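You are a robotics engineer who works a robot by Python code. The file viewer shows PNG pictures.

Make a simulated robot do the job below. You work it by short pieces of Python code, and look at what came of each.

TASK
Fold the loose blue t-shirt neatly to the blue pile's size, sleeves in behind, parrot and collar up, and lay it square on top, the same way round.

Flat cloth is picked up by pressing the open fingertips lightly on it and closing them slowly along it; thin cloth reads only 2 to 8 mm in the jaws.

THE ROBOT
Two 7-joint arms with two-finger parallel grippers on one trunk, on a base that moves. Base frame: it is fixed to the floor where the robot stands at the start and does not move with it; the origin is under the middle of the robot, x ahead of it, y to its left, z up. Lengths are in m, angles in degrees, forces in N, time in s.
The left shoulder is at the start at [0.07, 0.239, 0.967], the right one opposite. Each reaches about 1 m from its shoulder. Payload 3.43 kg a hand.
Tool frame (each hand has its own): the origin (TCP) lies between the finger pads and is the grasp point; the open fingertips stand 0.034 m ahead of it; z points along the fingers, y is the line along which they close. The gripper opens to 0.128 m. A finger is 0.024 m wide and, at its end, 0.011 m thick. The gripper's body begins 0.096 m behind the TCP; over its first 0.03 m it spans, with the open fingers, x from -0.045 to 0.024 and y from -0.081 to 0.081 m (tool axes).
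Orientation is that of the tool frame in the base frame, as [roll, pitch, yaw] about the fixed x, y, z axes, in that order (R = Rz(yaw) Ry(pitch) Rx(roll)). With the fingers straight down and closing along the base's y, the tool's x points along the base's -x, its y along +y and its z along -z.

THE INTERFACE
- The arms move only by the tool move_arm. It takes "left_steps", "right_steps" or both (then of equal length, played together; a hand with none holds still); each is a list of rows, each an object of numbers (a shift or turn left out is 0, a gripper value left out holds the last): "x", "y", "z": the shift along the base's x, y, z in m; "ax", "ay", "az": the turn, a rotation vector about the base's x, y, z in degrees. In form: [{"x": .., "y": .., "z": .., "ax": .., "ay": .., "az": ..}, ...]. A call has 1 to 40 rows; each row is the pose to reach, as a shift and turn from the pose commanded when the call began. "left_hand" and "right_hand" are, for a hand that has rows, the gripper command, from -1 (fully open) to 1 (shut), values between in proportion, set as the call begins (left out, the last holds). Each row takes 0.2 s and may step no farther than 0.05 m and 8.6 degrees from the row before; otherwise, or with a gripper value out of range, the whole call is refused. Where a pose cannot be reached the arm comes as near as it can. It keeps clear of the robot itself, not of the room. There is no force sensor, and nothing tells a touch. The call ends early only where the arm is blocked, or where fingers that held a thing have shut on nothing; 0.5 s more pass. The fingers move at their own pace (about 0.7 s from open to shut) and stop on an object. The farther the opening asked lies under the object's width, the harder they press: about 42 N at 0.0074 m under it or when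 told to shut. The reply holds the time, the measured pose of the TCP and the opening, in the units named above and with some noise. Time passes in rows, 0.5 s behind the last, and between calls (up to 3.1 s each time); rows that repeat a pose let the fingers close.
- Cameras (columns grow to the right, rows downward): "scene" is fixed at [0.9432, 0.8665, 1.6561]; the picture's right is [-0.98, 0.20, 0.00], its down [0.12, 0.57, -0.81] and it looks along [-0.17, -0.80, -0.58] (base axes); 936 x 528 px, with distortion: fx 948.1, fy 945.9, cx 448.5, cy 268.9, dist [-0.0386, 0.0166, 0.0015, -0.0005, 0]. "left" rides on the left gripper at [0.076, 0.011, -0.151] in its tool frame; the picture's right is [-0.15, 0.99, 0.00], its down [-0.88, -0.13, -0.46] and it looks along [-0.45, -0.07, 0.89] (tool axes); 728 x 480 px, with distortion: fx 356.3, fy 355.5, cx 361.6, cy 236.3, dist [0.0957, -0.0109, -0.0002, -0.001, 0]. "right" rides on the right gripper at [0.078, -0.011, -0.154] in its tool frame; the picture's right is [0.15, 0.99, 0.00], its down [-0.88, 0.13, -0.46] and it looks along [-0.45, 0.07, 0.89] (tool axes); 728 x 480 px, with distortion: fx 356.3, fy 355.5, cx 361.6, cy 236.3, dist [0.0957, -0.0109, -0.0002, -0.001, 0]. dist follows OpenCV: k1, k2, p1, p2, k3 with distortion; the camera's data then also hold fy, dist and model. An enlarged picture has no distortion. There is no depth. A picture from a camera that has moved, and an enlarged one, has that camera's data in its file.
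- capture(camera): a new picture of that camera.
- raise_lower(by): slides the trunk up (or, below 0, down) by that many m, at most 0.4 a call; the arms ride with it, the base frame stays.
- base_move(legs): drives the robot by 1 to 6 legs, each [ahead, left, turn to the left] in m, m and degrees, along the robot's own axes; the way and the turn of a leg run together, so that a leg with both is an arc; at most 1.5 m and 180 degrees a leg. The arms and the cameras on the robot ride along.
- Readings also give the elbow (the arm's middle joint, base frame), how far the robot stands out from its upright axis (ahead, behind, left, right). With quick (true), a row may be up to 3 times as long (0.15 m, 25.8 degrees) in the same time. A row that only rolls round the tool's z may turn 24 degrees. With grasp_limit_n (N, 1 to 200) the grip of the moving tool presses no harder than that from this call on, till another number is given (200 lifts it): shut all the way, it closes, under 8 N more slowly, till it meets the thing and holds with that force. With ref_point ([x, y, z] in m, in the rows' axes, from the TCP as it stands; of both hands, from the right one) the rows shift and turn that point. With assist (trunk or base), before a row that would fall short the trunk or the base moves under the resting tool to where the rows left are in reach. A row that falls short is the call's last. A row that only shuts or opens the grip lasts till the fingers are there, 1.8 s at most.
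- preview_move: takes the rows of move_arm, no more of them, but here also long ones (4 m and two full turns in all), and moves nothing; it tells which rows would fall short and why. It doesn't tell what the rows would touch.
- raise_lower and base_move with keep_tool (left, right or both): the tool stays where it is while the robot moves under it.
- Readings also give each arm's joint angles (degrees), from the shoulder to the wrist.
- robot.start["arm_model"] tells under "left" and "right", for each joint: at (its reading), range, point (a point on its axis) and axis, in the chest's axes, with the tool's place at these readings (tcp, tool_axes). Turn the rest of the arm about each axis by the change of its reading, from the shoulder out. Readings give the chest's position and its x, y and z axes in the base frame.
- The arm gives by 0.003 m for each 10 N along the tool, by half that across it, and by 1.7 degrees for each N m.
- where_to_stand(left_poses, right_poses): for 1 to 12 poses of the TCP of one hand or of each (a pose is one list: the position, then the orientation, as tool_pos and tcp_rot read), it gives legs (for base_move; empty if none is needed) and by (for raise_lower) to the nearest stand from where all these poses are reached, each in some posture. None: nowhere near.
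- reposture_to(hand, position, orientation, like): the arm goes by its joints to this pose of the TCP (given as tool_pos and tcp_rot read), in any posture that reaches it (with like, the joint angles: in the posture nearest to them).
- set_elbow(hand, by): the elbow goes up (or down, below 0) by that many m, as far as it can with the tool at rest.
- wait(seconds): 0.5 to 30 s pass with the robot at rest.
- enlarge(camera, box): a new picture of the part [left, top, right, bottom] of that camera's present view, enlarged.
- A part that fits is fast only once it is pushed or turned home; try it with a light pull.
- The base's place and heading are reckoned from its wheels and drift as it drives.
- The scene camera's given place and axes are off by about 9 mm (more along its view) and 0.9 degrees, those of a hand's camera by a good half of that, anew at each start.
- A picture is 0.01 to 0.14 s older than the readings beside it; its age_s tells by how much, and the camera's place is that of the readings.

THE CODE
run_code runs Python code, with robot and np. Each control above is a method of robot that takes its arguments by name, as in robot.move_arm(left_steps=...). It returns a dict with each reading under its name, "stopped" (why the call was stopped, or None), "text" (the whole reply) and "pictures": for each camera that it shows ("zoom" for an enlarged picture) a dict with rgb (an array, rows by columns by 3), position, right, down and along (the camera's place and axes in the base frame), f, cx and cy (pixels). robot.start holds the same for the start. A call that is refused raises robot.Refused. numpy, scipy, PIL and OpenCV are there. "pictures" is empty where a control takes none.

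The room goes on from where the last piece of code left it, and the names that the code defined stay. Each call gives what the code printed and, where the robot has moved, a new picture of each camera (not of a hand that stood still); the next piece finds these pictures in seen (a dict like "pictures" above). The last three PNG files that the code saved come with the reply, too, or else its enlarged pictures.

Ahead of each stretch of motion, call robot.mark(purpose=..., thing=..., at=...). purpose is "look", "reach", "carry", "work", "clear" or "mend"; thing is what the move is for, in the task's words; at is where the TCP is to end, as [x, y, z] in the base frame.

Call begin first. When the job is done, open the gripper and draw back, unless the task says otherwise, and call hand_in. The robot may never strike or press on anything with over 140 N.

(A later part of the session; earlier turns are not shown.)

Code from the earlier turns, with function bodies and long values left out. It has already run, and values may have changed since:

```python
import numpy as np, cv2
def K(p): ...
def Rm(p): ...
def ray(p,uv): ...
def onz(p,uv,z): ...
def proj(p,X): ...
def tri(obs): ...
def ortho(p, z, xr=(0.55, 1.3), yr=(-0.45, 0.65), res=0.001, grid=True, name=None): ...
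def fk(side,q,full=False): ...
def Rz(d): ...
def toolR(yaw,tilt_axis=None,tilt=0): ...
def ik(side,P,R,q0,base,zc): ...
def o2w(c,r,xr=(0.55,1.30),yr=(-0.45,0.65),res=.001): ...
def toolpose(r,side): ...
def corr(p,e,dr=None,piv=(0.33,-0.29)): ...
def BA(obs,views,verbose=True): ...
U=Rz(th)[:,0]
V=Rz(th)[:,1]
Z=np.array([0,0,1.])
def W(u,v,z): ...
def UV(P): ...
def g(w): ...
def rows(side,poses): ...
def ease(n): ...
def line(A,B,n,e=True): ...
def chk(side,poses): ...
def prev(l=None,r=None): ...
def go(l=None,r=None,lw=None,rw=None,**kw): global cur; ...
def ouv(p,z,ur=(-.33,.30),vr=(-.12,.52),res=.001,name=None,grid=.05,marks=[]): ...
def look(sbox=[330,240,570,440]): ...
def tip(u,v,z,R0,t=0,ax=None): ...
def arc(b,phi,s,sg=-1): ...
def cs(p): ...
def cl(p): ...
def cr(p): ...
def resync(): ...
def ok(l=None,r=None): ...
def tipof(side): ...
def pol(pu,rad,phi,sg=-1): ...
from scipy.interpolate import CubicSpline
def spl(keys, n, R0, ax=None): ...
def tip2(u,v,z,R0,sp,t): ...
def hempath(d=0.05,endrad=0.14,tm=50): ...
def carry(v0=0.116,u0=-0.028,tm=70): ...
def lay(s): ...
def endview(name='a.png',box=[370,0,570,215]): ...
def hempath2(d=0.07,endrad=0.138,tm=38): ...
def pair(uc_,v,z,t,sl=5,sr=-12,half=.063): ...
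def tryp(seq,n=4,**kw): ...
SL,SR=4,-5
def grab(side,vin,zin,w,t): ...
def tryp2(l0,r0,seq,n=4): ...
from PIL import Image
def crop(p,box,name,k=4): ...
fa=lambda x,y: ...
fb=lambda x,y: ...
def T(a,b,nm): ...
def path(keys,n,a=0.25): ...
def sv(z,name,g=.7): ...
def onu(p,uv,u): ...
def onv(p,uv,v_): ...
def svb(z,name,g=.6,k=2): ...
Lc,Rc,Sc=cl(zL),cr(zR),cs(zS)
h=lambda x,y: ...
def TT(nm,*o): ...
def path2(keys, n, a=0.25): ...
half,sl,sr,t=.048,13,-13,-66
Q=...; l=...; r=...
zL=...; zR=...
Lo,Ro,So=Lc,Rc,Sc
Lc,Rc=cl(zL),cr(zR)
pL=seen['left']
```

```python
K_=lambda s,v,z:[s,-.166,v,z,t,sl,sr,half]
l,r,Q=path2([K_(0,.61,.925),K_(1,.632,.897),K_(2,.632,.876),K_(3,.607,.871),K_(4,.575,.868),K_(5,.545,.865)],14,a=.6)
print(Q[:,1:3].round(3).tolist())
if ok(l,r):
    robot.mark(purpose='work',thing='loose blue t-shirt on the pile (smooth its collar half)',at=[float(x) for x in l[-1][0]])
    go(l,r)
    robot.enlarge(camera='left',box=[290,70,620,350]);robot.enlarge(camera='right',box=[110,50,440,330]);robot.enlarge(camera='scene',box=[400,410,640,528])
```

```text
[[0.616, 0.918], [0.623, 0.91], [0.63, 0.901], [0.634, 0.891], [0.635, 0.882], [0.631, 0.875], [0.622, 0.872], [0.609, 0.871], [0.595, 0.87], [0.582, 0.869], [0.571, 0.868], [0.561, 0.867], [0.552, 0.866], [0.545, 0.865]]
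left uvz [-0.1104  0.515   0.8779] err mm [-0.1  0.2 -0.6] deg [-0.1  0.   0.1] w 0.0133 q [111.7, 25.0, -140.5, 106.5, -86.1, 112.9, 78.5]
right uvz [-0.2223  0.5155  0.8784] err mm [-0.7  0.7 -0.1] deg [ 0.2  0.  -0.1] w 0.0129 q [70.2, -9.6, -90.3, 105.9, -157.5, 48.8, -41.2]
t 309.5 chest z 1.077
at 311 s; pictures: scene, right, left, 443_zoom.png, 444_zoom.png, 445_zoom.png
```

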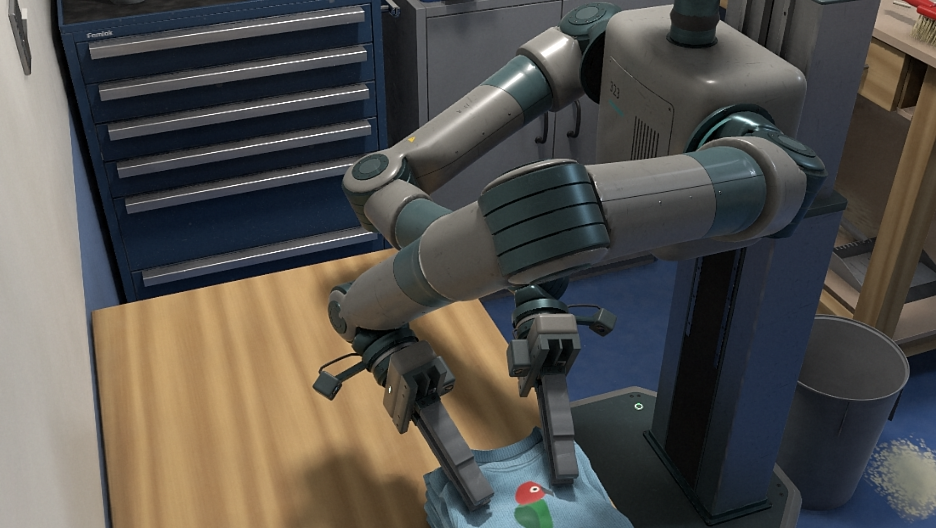

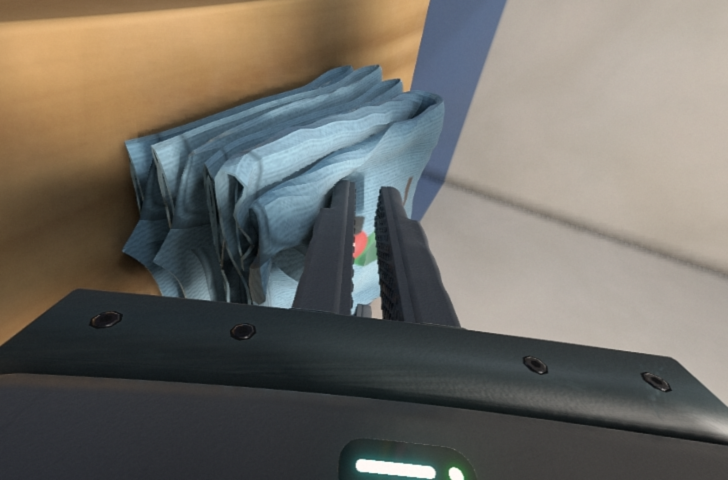

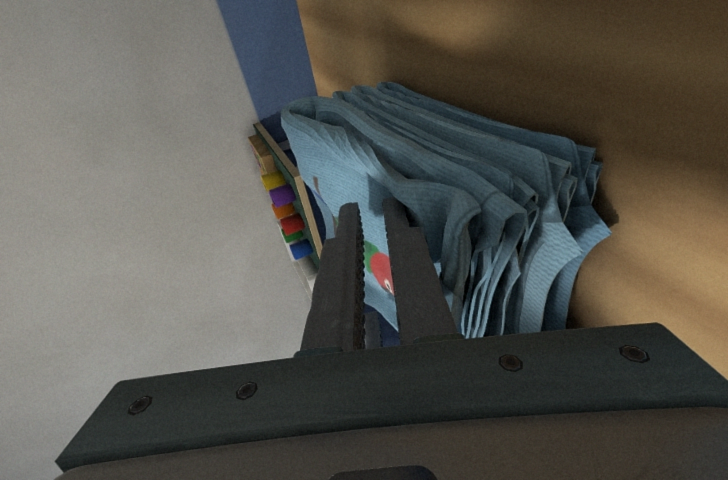

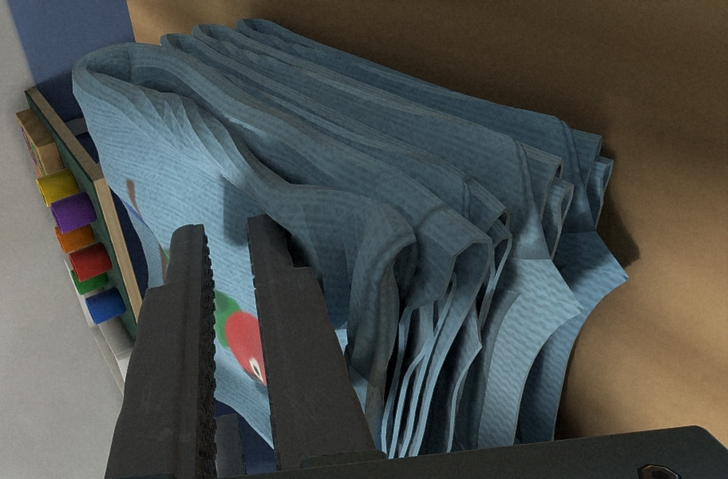

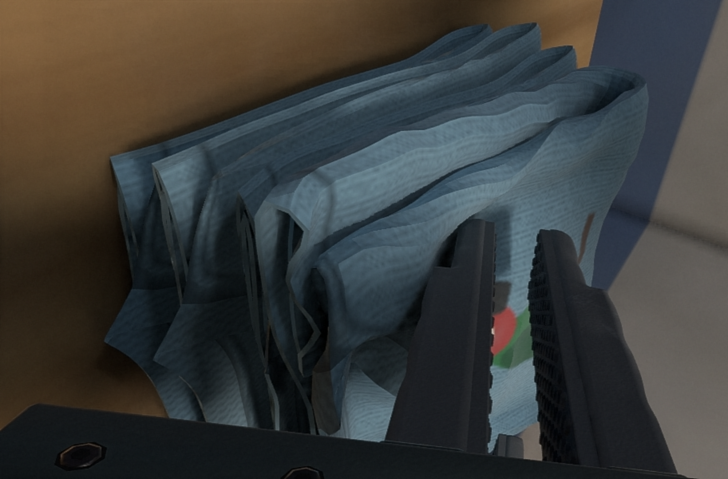

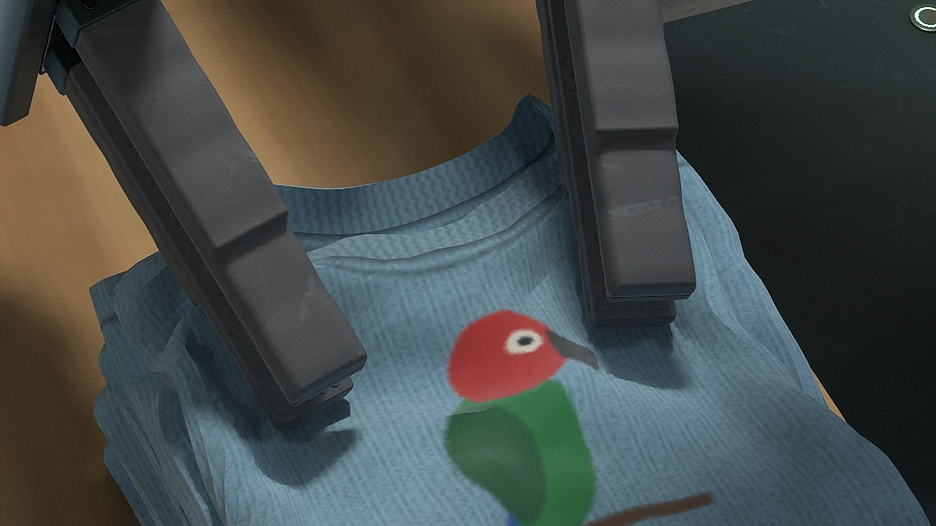

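```python
zL=robot.enlarge(camera='left',box=[250,60,480,350])['pictures']['zoom']
zR=robot.enlarge(camera='right',box=[260,50,490,320])['pictures']['zoom']
zS=robot.enlarge(camera='scene',box=[400,410,640,528])['pictures']['zoom']
svb(zL,'a.png'); svb(zR,'b.png'); svb(zS,'c.png',.8,1)
```

```text
at 312 s; pictures: a.png, b.png, c.png
```

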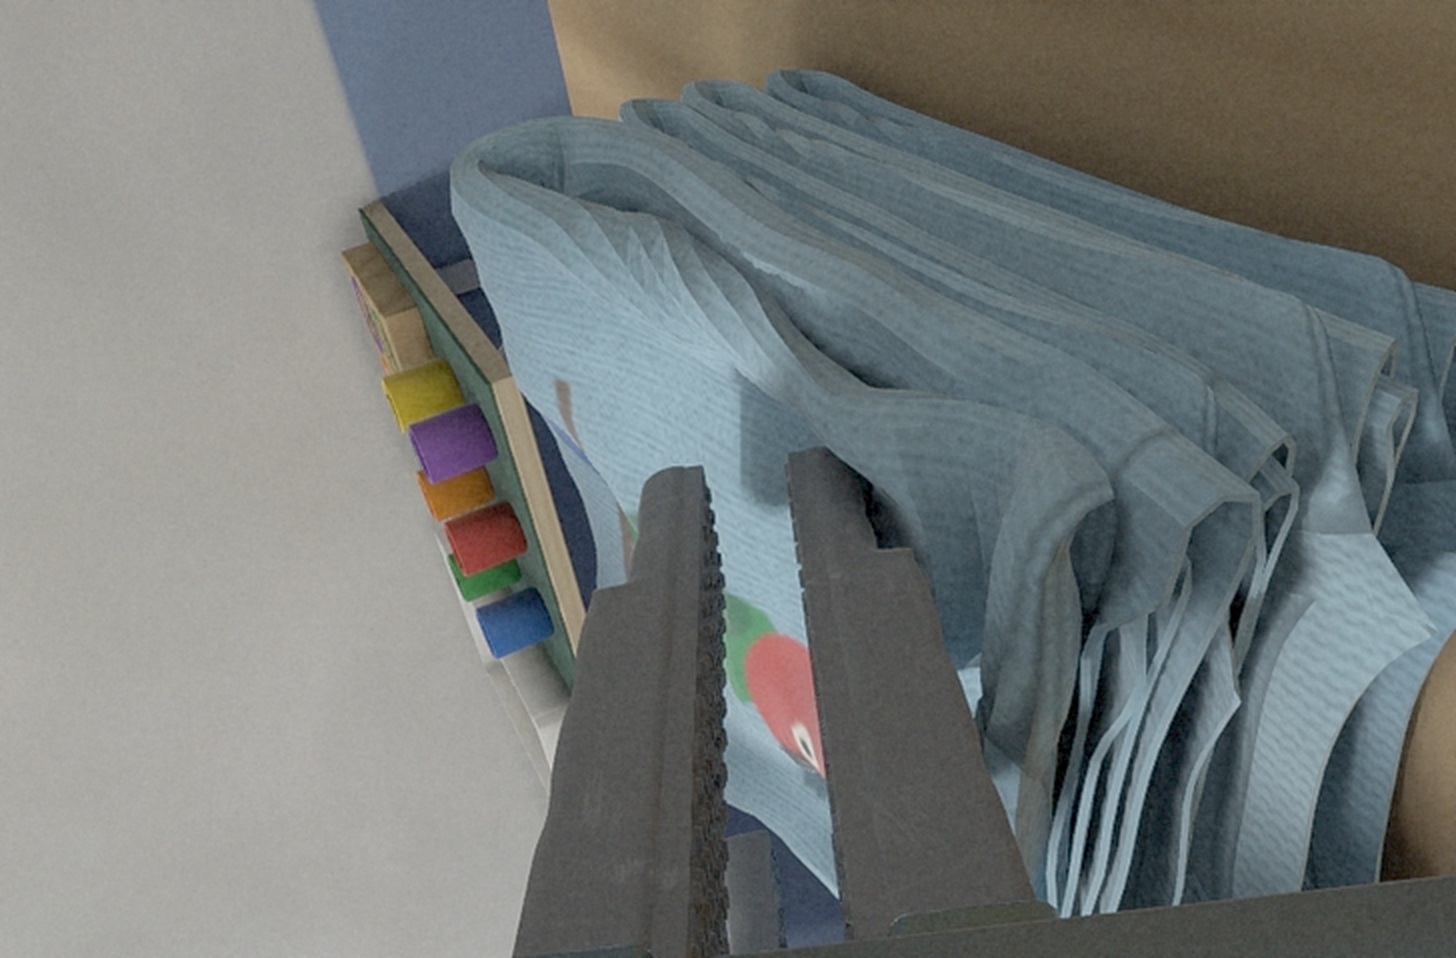

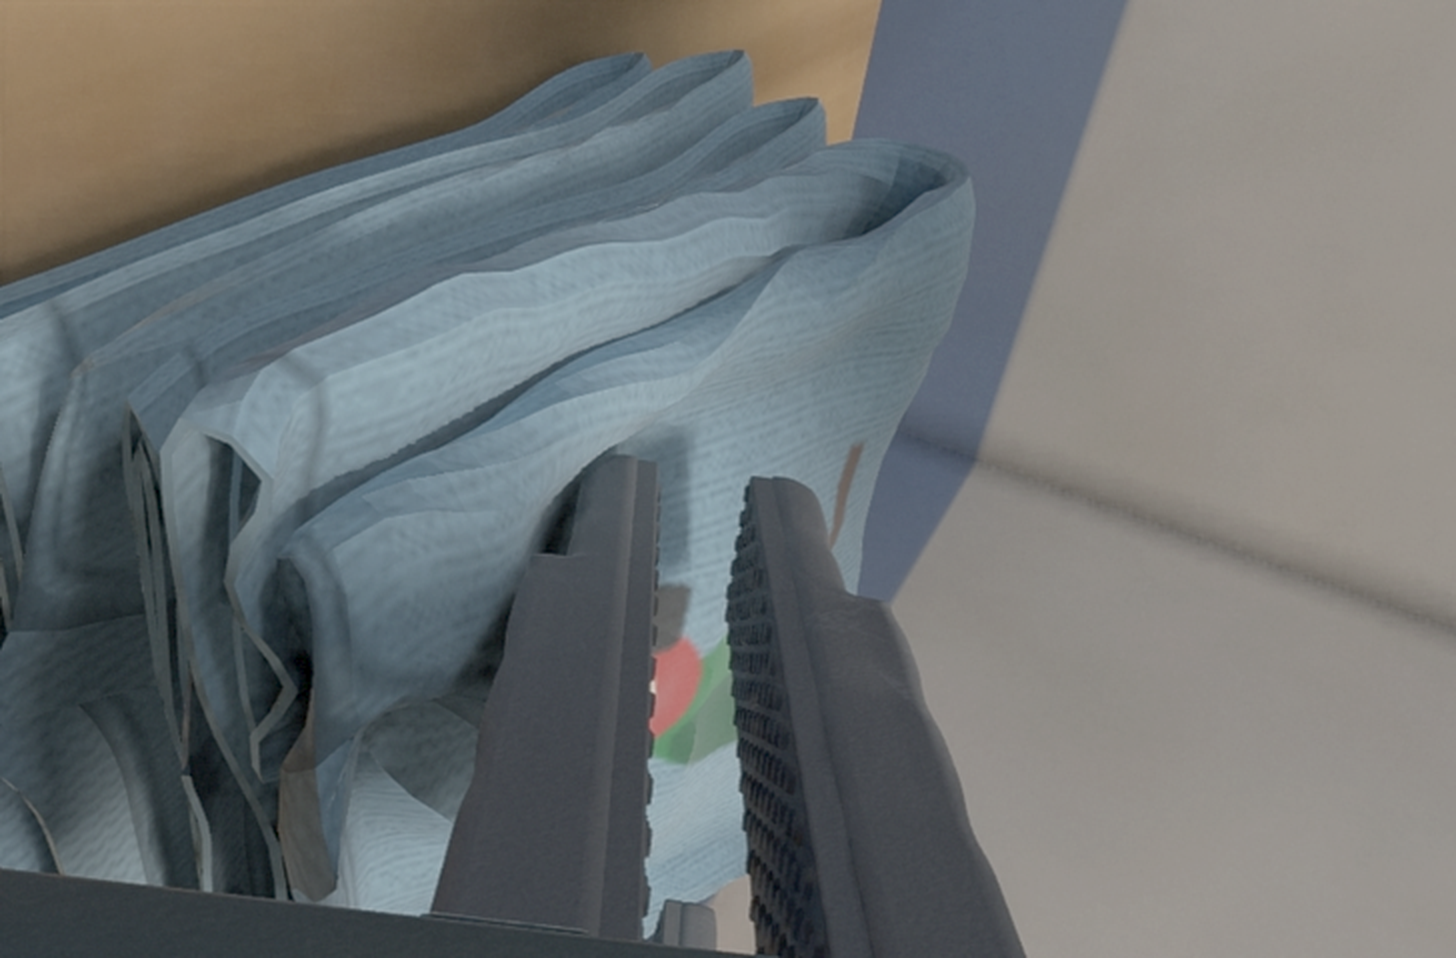

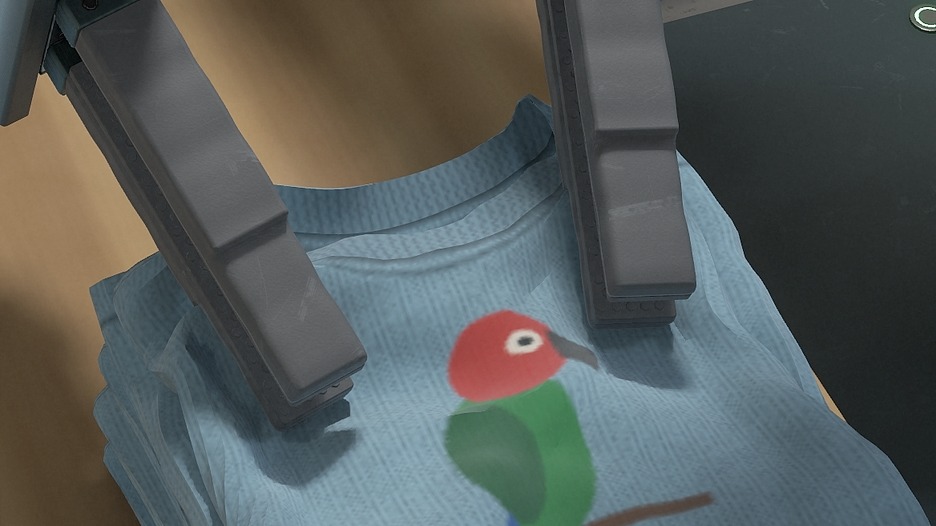

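```python
Lp,Rp=Lc,Rc
Lc,Rc,Sc=cl(zL),cr(zR),cs(zS)
TT('eye',(Lc,h(806,747)),(Sc,(524,341)))
TT('perch near end',(Rc,h(858,446)),(Sc,(711,497)))
TT('far hem corner',(Lc,h(1245,490)),(Sc,(90,287)))
TT('far shoulder',(Lc,h(1108,497)),(Sc,(113,295)))
TT('near collar tip',(Rc,h(320,898)),(Sc,(530,96)))
for z in (.86,.865,.87,.875): print(z,'far fold top',UV(onz(Lc,h(458,160),z)),'near fold top',UV(onz(Rc,h(965,168),z)))
```

```text
eye [-0.1778  0.5485  0.8616] [0.0022, 0.0022]
perch near end [-0.197   0.6241  0.8708] [0.0002, 0.0002]
far hem corner [-0.0747  0.4689  0.8382] [0.0012, 0.0012]
far shoulder [-0.0783  0.4811  0.8468] [0.0019, 0.0019]
near collar tip [-0.2159  0.4589  0.8599] [0.0022, 0.0022]
0.86 far fold top [-0.1116  0.755   0.86  ] near fold top [-0.23    0.7145  0.86  ]
0.865 far fold top [-0.1028  0.7291  0.865 ] near fold top [-0.2381  0.6873  0.865 ]
0.87 far fold top [-0.094   0.7032  0.87  ] near fold top [-0.2463  0.6601  0.87  ]
0.875 far fold top [-0.0853  0.6773  0.875 ] near fold top [-0.2544  0.6328  0.875 ]
at 312 s; pictures: none, as the robot has not moved
```

```python
l,r,Q=path2([K_(0,.545,.865),K_(1,.555,.865),K_(2,.564,.866),K_(3,.567,.878),K_(4,.563,.90),K_(5,.55,.925)],12,a=.6)
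print(Q[:,1:3].round(4).tolist())
if ok(l,r):
    robot.mark(purpose='mend',thing='loose blue t-shirt on the pile (ease the top layer back)',at=[float(x) for x in l[-1][0]])
    go(l,r)
    zL=robot.enlarge(camera='left',box=[320,60,700,350])['pictures']['zoom']
    zR=robot.enlarge(camera='right',box=[30,40,410,330])['pictures']['zoom']
    zS=robot.enlarge(camera='scene',box=[400,410,640,528])['pictures']['zoom']
    svb(zL,'a.png',.7); svb(zR,'b.png',.7); svb(zS,'c.png',.8,1)
```

```text
[[0.5478, 0.8651], [0.5513, 0.8651], [0.5554, 0.865], [0.56, 0.8647], [0.5639, 0.866], [0.5663, 0.8704], [0.567, 0.8782], [0.5661, 0.8882], [0.5634, 0.899], [0.559, 0.909], [0.5542, 0.9178], [0.55, 0.925]]
left uvz [-0.1105  0.5204  0.9379] err mm [-0.2  0.7 -0.6] deg [-0.2 -0.   0.1] w 0.0133 q [118.9, 26.2, -140.5, 108.5, -83.7, 115.1, 74.5]
right uvz [-0.222   0.5206  0.9381] err mm [-0.4  0.8 -0.4] deg [ 0.  -0.1 -0.1] w 0.0129 q [76.0, -11.2, -86.0, 106.8, -150.8, 51.9, -41.5]
t 314.8 chest z 1.0772
at 315 s; pictures: scene, right, left, a.png, b.png, c.png
```

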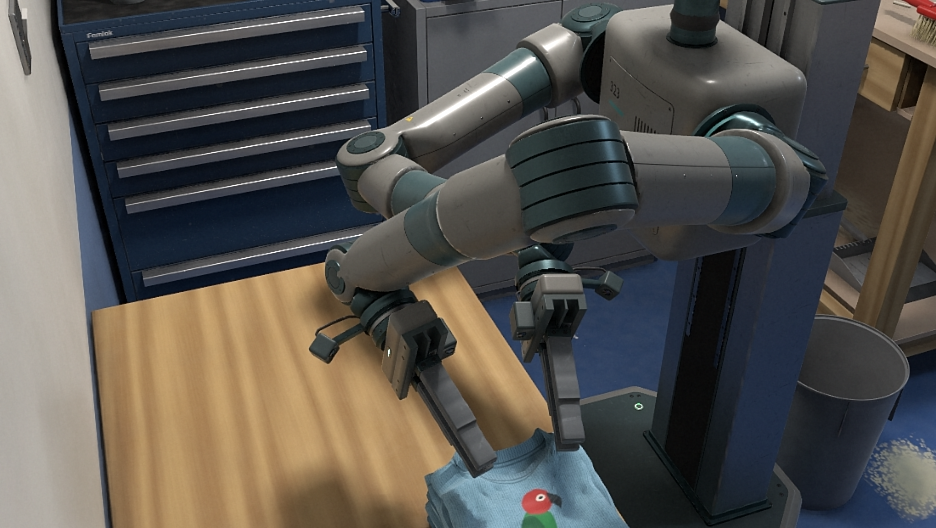

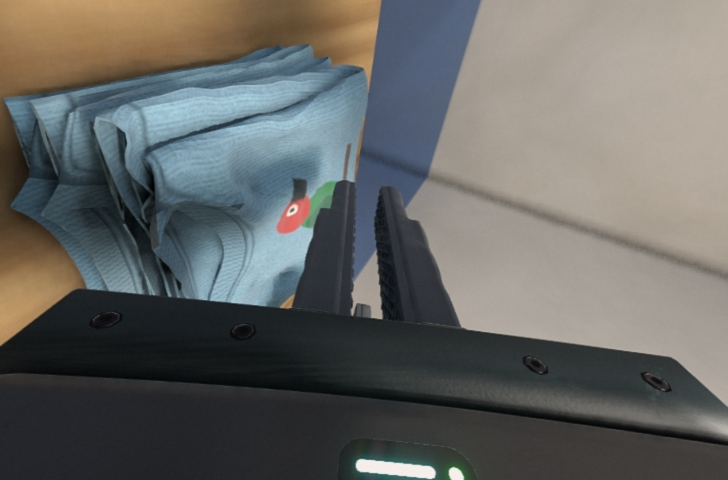

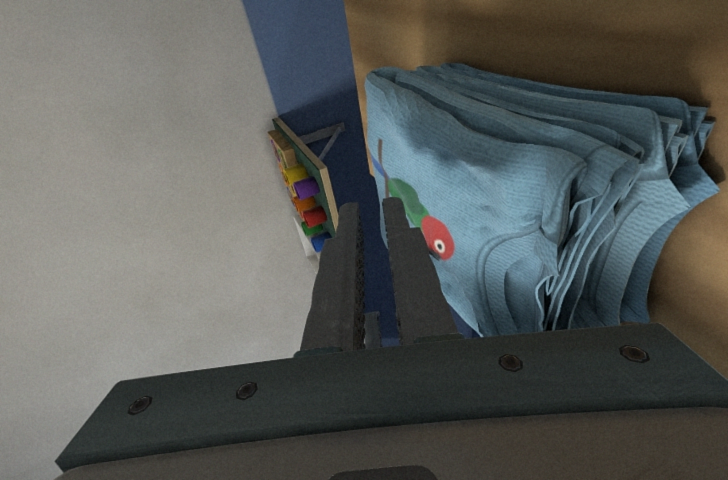

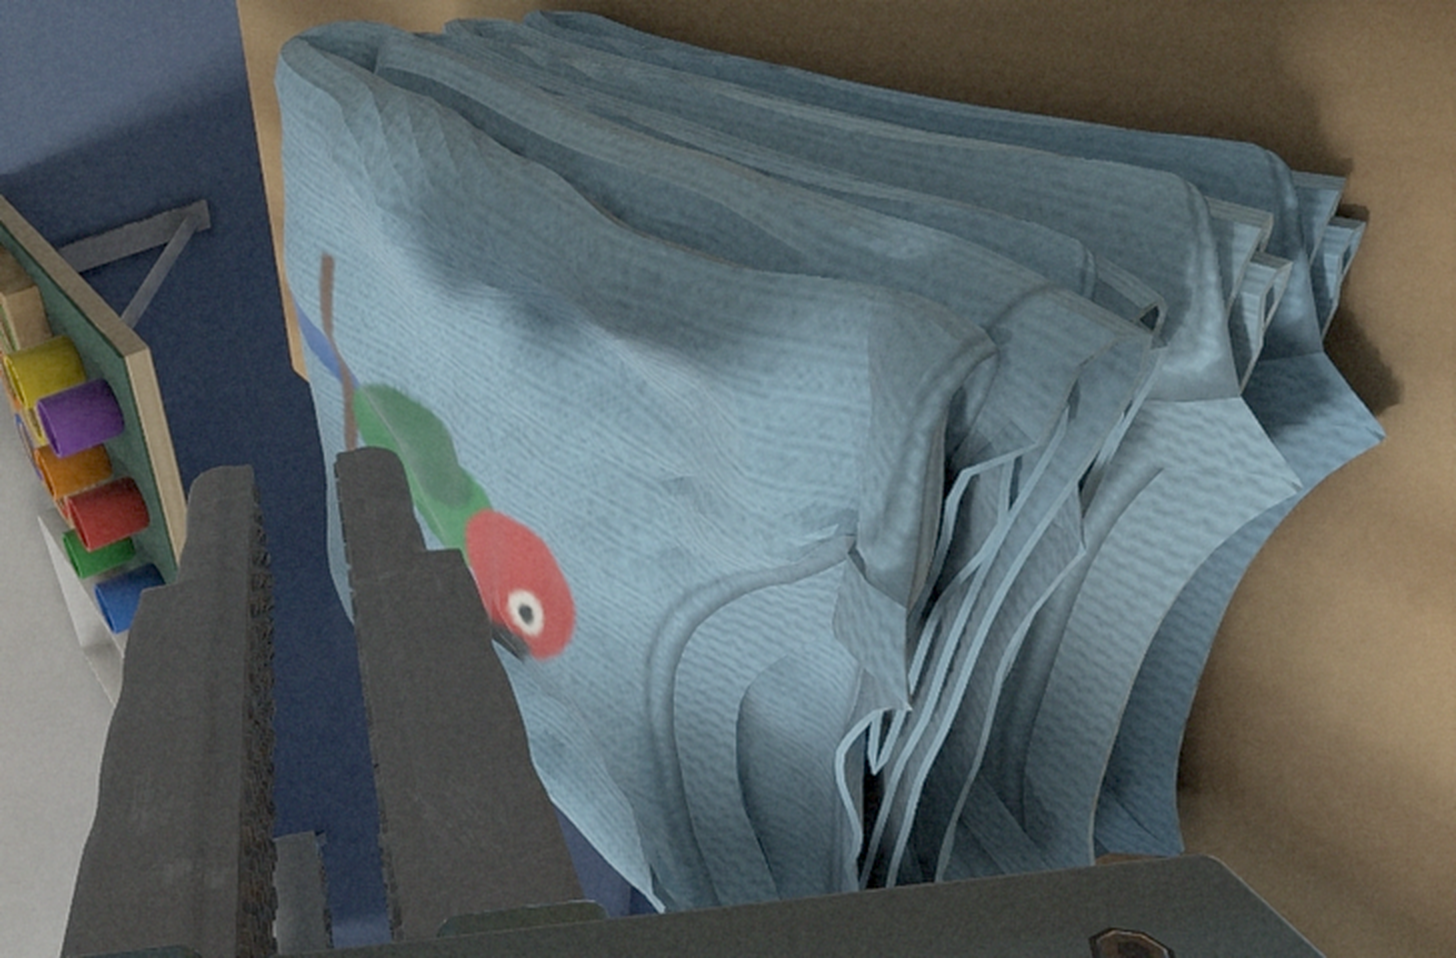

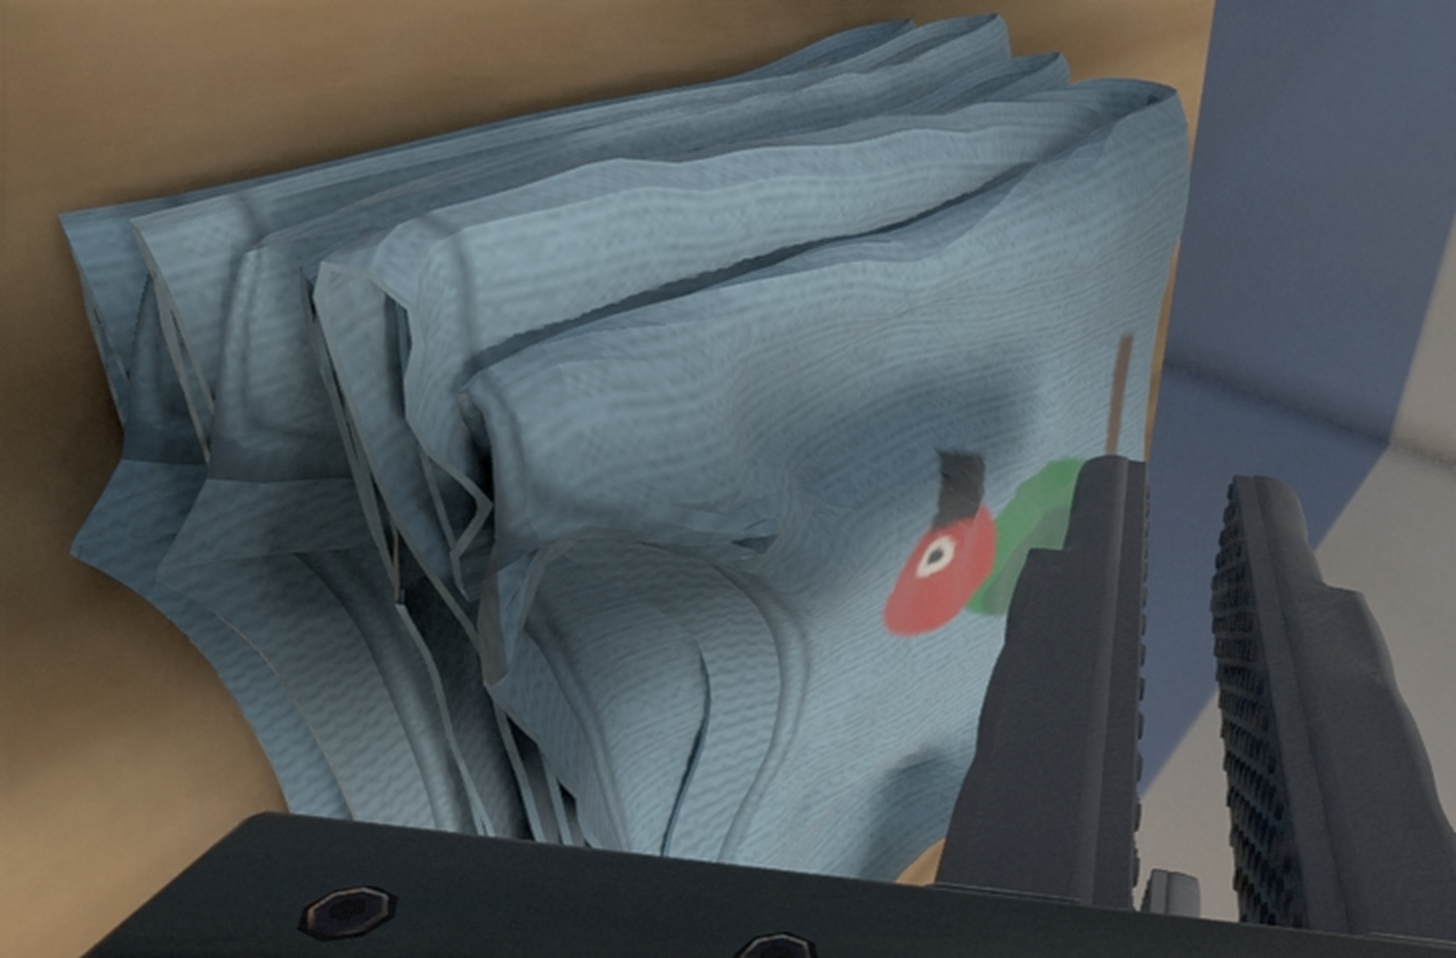

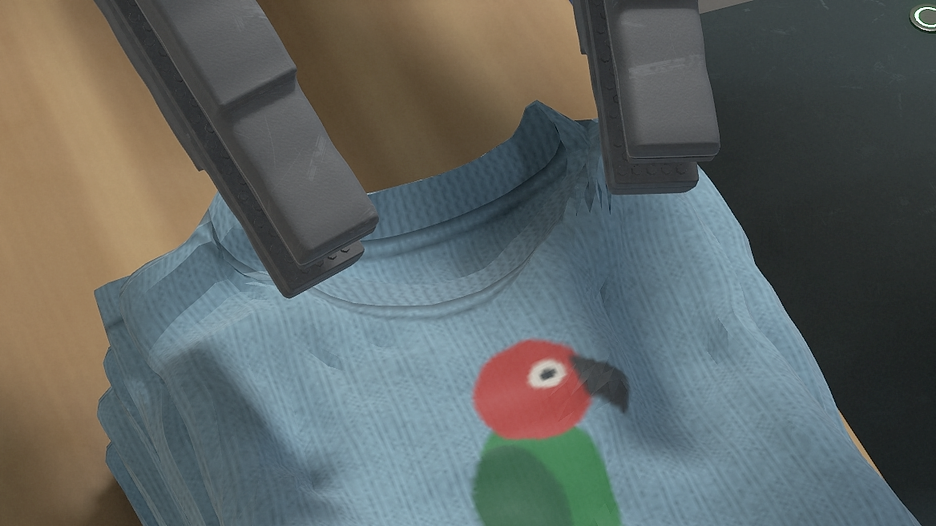

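```python
Lq,Rq=Lc,Rc
Lc,Rc,Sc=cl(zL),cr(zR),cs(zS)
TT('eye',(Lc,h(526,612)),(Rc,h(936,556)),(Sc,(547,373)))
TT('far hem corner',(Lc,h(1150,330)),(Sc,(94,291)))
TT('far shoulder',(Lc,h(993,352)),(Sc,(121,290)))
TT('near collar tip',(Rc,h(495,682)),(Sc,(537,101)))
TT('perch near end (2 poses)',(Rc,h(1127,336)),(Rq,h(858,446)))
for nm,c_,px in [('near hem corner',Rc,(322,264)),('near shoulder',Rc,(460,398)),('far collar tip',Lc,(908,708))]:
    for z in (.835,.845,.855,.865): print(nm,UV(onz(c_,h(*px),z)))
for z in (.85,.855,.86,.865,.87): print(z,'far fold top',UV(onz(Lc,h(290,42),z)),'near fold top',UV(onz(Rc,h(1172,88),z)),'perch far',UV(onz(Lc,h(328,256),z)),'perch near',UV(onz(Rc,h(1127,336),z)))
for nm,c_,px,z in [('2nd far collar tip',Lc,(1300,487),.808),('3rd far collar tip',Lc,(1383,435),.79),('2nd near collar tip',Rc,(160,580),.808),('3rd near tip',Rc,(72,550),.79)]:
    print(nm,UV(onz(c_,h(*px),z)))
```

```text
eye [-0.1764  0.566   0.8677] [0.0024, 0.001, 0.002]
far hem corner [-0.0748  0.4731  0.8407] [0.0013, 0.0013]
far shoulder [-0.0792  0.4851  0.8518] [0.0012, 0.0012]
near collar tip [-0.2148  0.4665  0.8647] [0.002, 0.002]
perch near end (2 poses) [-0.1924  0.6433  0.8681] [0.0054, 0.0054]
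near hem corner [-0.2567  0.4782  0.835 ]
near hem corner [-0.2617  0.4721  0.845 ]
near hem corner [-0.2666  0.4661  0.855 ]
near hem corner [-0.2715  0.46    0.865 ]
near shoulder [-0.2329  0.4914  0.835 ]
near shoulder [-0.2394  0.4845  0.845 ]
near shoulder [-0.246   0.4775  0.855 ]
near shoulder [-0.2526  0.4705  0.865 ]
far collar tip [-0.1666  0.4933  0.835 ]
far collar tip [-0.1551  0.487   0.845 ]
far collar tip [-0.1435  0.4807  0.855 ]
far collar tip [-0.132   0.4744  0.865 ]
0.85 far fold top [-0.0828  0.6967  0.85  ] near fold top [-0.2419  0.6973  0.85  ] perch far [-0.1406  0.6889  0.85  ] perch near [-0.1748  0.6894  0.85  ]
0.855 far fold top [-0.0794  0.6859  0.855 ] near fold top [-0.2452  0.6855  0.855 ] perch far [-0.1352  0.6785  0.855 ] perch near [-0.1807  0.678   0.855 ]
0.86 far fold top [-0.076   0.6752  0.86  ] near fold top [-0.2485  0.6738  0.86  ] perch far [-0.1297  0.668   0.86  ] perch near [-0.1865  0.6665  0.86  ]
0.865 far fold top [-0.0726  0.6644  0.865 ] near fold top [-0.2518  0.662   0.865 ] perch far [-0.1243  0.6575  0.865 ] perch near [-0.1924  0.655   0.865 ]
0.87 far fold top [-0.0693  0.6536  0.87  ] near fold top [-0.2551  0.6502  0.87  ] perch far [-0.1188  0.647   0.87  ] perch near [-0.1983  0.6435  0.87  ]
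2nd far collar tip [-0.1096  0.4632  0.808 ]
3rd far collar tip [-0.1083  0.4635  0.79  ]
2nd near collar tip [-0.208   0.4591  0.808 ]
3rd near tip [-0.2061  0.4579  0.79  ]
at 315 s; pictures: none, as the robot has not moved
```

```python
def tiles(cam,boxes,cal):
    return [cal(robot.enlarge(camera=cam,box=b)['pictures']['zoom']) for b in boxes]
tL=tiles('left',[[355,60,505,160],[355,140,505,240],[400,220,550,320],[470,110,620,210],[470,200,620,300]],cl)
tR=tiles('right',[[225,60,375,160],[225,140,375,240],[190,215,340,315],[110,90,260,190],[110,180,260,280]],cr)
tS=tiles('scene',[[420,420,540,528],[510,420,630,528]],cs)
def ortho(ts,z,ur=(-.275,-.055),vr=(.44,.70),res=.00033,blur=1.0):
    us=np.arange(ur[0],ur[1],res); vs=np.arange(vr[0],vr[1],res)
    uu,vv=np.meshgrid(us,vs,indexing='ij'); zz=z if np.ndim(z) else np.full(uu.shape,z)
    X=np.array(W(0,0,0))+uu[...,None]*U+vv[...,None]*V+zz[...,None]*Z
    out=np.zeros(uu.shape+(3,),np.float32); wt=np.zeros(uu.shape,np.float32)
    for p in ts:
        c=(X-np.array(p['position']))@Rm(p).T; k=K(p)
        x=(k[0,0]*c[...,0]/c[...,2]+k[0,2]).astype('f4'); y=(k[1,1]*c[...,1]/c[...,2]+k[1,2]).astype('f4')
        H,Wd=p['rgb'].shape[:2]
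        w=np.clip(np.minimum(np.minimum(x,Wd-1-x),np.minimum(y,H-1-y)),0,40).astype('f4')
        if 'bl' not in p: p['bl']=cv2.GaussianBlur(p['rgb'].astype('f4'),(0,0),blur)
        out+=cv2.remap(p['bl'],x,y,cv2.INTER_LINEAR)*w[...,None]; wt+=w
    return out/np.maximum(wt,1e-6)[...,None],wt>0
ims=[ortho(t_,.862)[0] for t_ in (tL,tR,tS)]
Image.fromarray((np.clip(np.hstack(ims)/255,0,1)**.75*255).astype('u1')).save('a.png')
```

```text
at 315 s; pictures: none, as the robot has not moved
```

```python
import os; print(os.getcwd())
orth3=ortho
def bp(im):
    g_=np.log(im[...,1:].mean(2)+8); return cv2.GaussianBlur(g_,(0,0),1.6)-cv2.GaussianBlur(g_,(0,0),6)
def ncc(a,b,s=14):
    G=lambda x:cv2.GaussianBlur(x,(0,0),s); return G(a*b)/np.sqrt(G(a*a)*G(b*b)+1e-12)
zs_=np.arange(.835,.885,.0007)
vol={k:[] for k in('LR','LS','RS')}
for z in zs_:
    (a,ma),(b,mb),(c,mc)=[orth3(t_,z) for t_ in (tL,tR,tS)]
    a,b,c=bp(a),bp(b),bp(c)
    a,b,c=[np.clip(x,-.02,.02) for x in (a,b,c)]
    for k,(x,y,m) in dict(LR=(a,b,ma&mb),LS=(a,c,ma&mc),RS=(b,c,mb&mc)).items():
        best=None
        for d in range(-9,10,2):
            sh={'LR':(0,d),'LS':(d,0),'RS':(d,0)}[k]
            n_=ncc(x[::2,::2].copy(),np.roll(y,sh,(0,1))[::2,::2].copy(),8)
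            best=n_ if best is None else np.maximum(best,n_)
        vol[k].append(best*m[::2,::2])
outs=[]
for k in vol:
    v_=np.array(vol[k]); zi=zs_[v_.argmax(0)]; sc=v_.max(0)
    col=cv2.applyColorMap(np.clip((zi-.835)/.05*255,0,255).astype('u1'),cv2.COLORMAP_JET)[...,::-1]*(sc>.45)[...,None]
    outs.append(col.astype('u1'))
Image.fromarray(np.vstack([cv2.resize((np.clip(np.hstack(ims)/255,0,1)**.75*255).astype('u1'),(np.hstack(outs).shape[1],outs[0].shape[0]),interpolation=cv2.INTER_AREA),np.hstack(outs)])).save('hm.png')
```

```text
/workdir/runs/start0
at 315 s; pictures: hm.png
```

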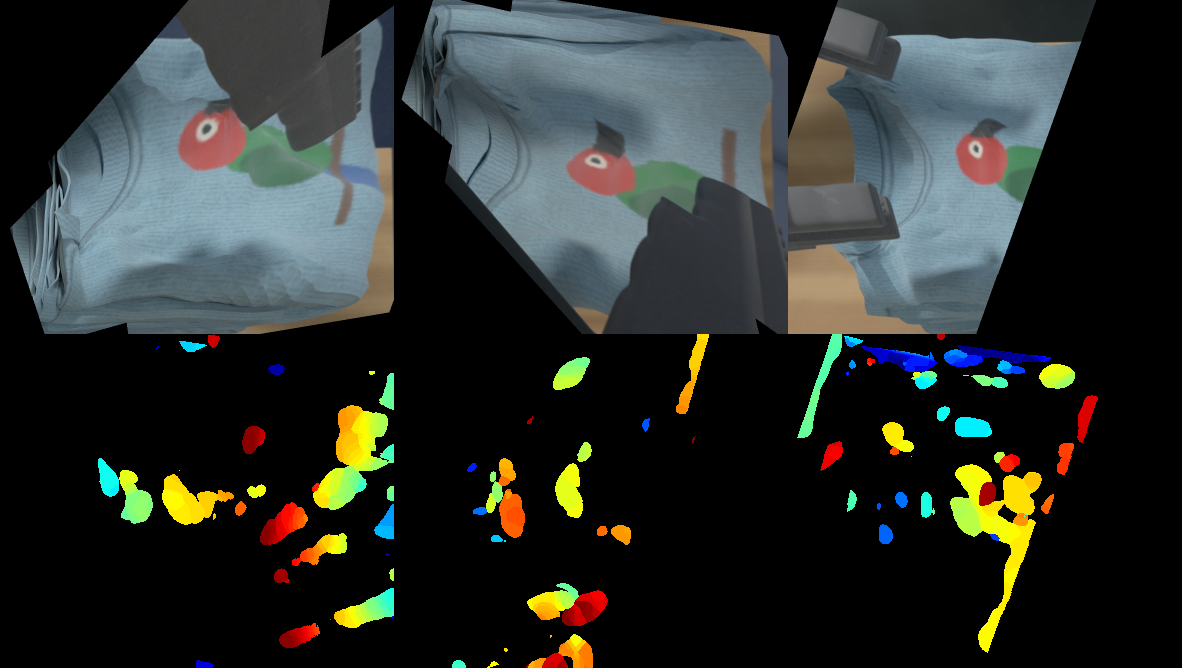

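```python
K2=lambda s,v,z,hf,t_=-65:[s,-.164,v,z,t_,15,-15,hf]
l,r,Q=path2([[0,-.166,.55,.925,-66,13,-13,.048],K2(1,.595,.908,.041),K2(2,.612,.884,.039),K2(3,.613,.871,.0395),K2(4,.613,.869,.044),K2(5,.613,.871,.049),K2(6,.61,.888,.050),K2(7,.585,.915,.050)],19,a=.7)
print(Q[:,[1,2,6]].round(4).tolist())
if ok(l,r):
    robot.mark(purpose='work',thing='loose blue t-shirt on the pile (smooth it flat)',at=[float(x) for x in l[-1][0]])
    go(l,r)
    zL=robot.enlarge(camera='left',box=[320,60,700,350])['pictures']['zoom']
    zR=robot.enlarge(camera='right',box=[30,40,410,330])['pictures']['zoom']
    zS=robot.enlarge(camera='scene',box=[400,410,640,528])['pictures']['zoom']
    svb(zL,'a.png',.7); svb(zR,'b.png',.7); svb(zS,'c.png',.8,1)
```

```text
[[0.5639, 0.921, 0.0458], [0.5782, 0.9162, 0.0435], [0.5916, 0.9101, 0.0415], [0.602, 0.9021, 0.0401], [0.6087, 0.8926, 0.0393], [0.6121, 0.8835, 0.039], [0.6132, 0.8765, 0.0389], [0.6131, 0.872, 0.0392], [0.6129, 0.8698, 0.0404], [0.613, 0.8691, 0.0424], [0.613, 0.8689, 0.0448], [0.6128, 0.8689, 0.0472], [0.613, 0.8708, 0.0489], [0.6134, 0.8755, 0.0498], [0.6125, 0.8823, 0.05], [0.6085, 0.8904, 0.05], [0.6015, 0.8989, 0.05], [0.5932, 0.9072, 0.05], [0.585, 0.915, 0.05]]
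left uvz [-0.1055  0.5562  0.9288] err mm [-0.3  1.  -0.1] deg [-0.1 -0.  -0. ] w 0.0133 q [118.7, 29.7, -142.4, 106.3, -86.7, 114.1, 70.5]
right uvz [-0.2231  0.556   0.9286] err mm [-0.3  0.7 -0.3] deg [-0.2 -0.  -0.3] w 0.0129 q [75.7, -16.4, -86.9, 100.9, -152.6, 53.3, -41.0]
t 319.1 chest z 1.0766
at 319 s; pictures: scene, right, left, a.png, b.png, c.png
```

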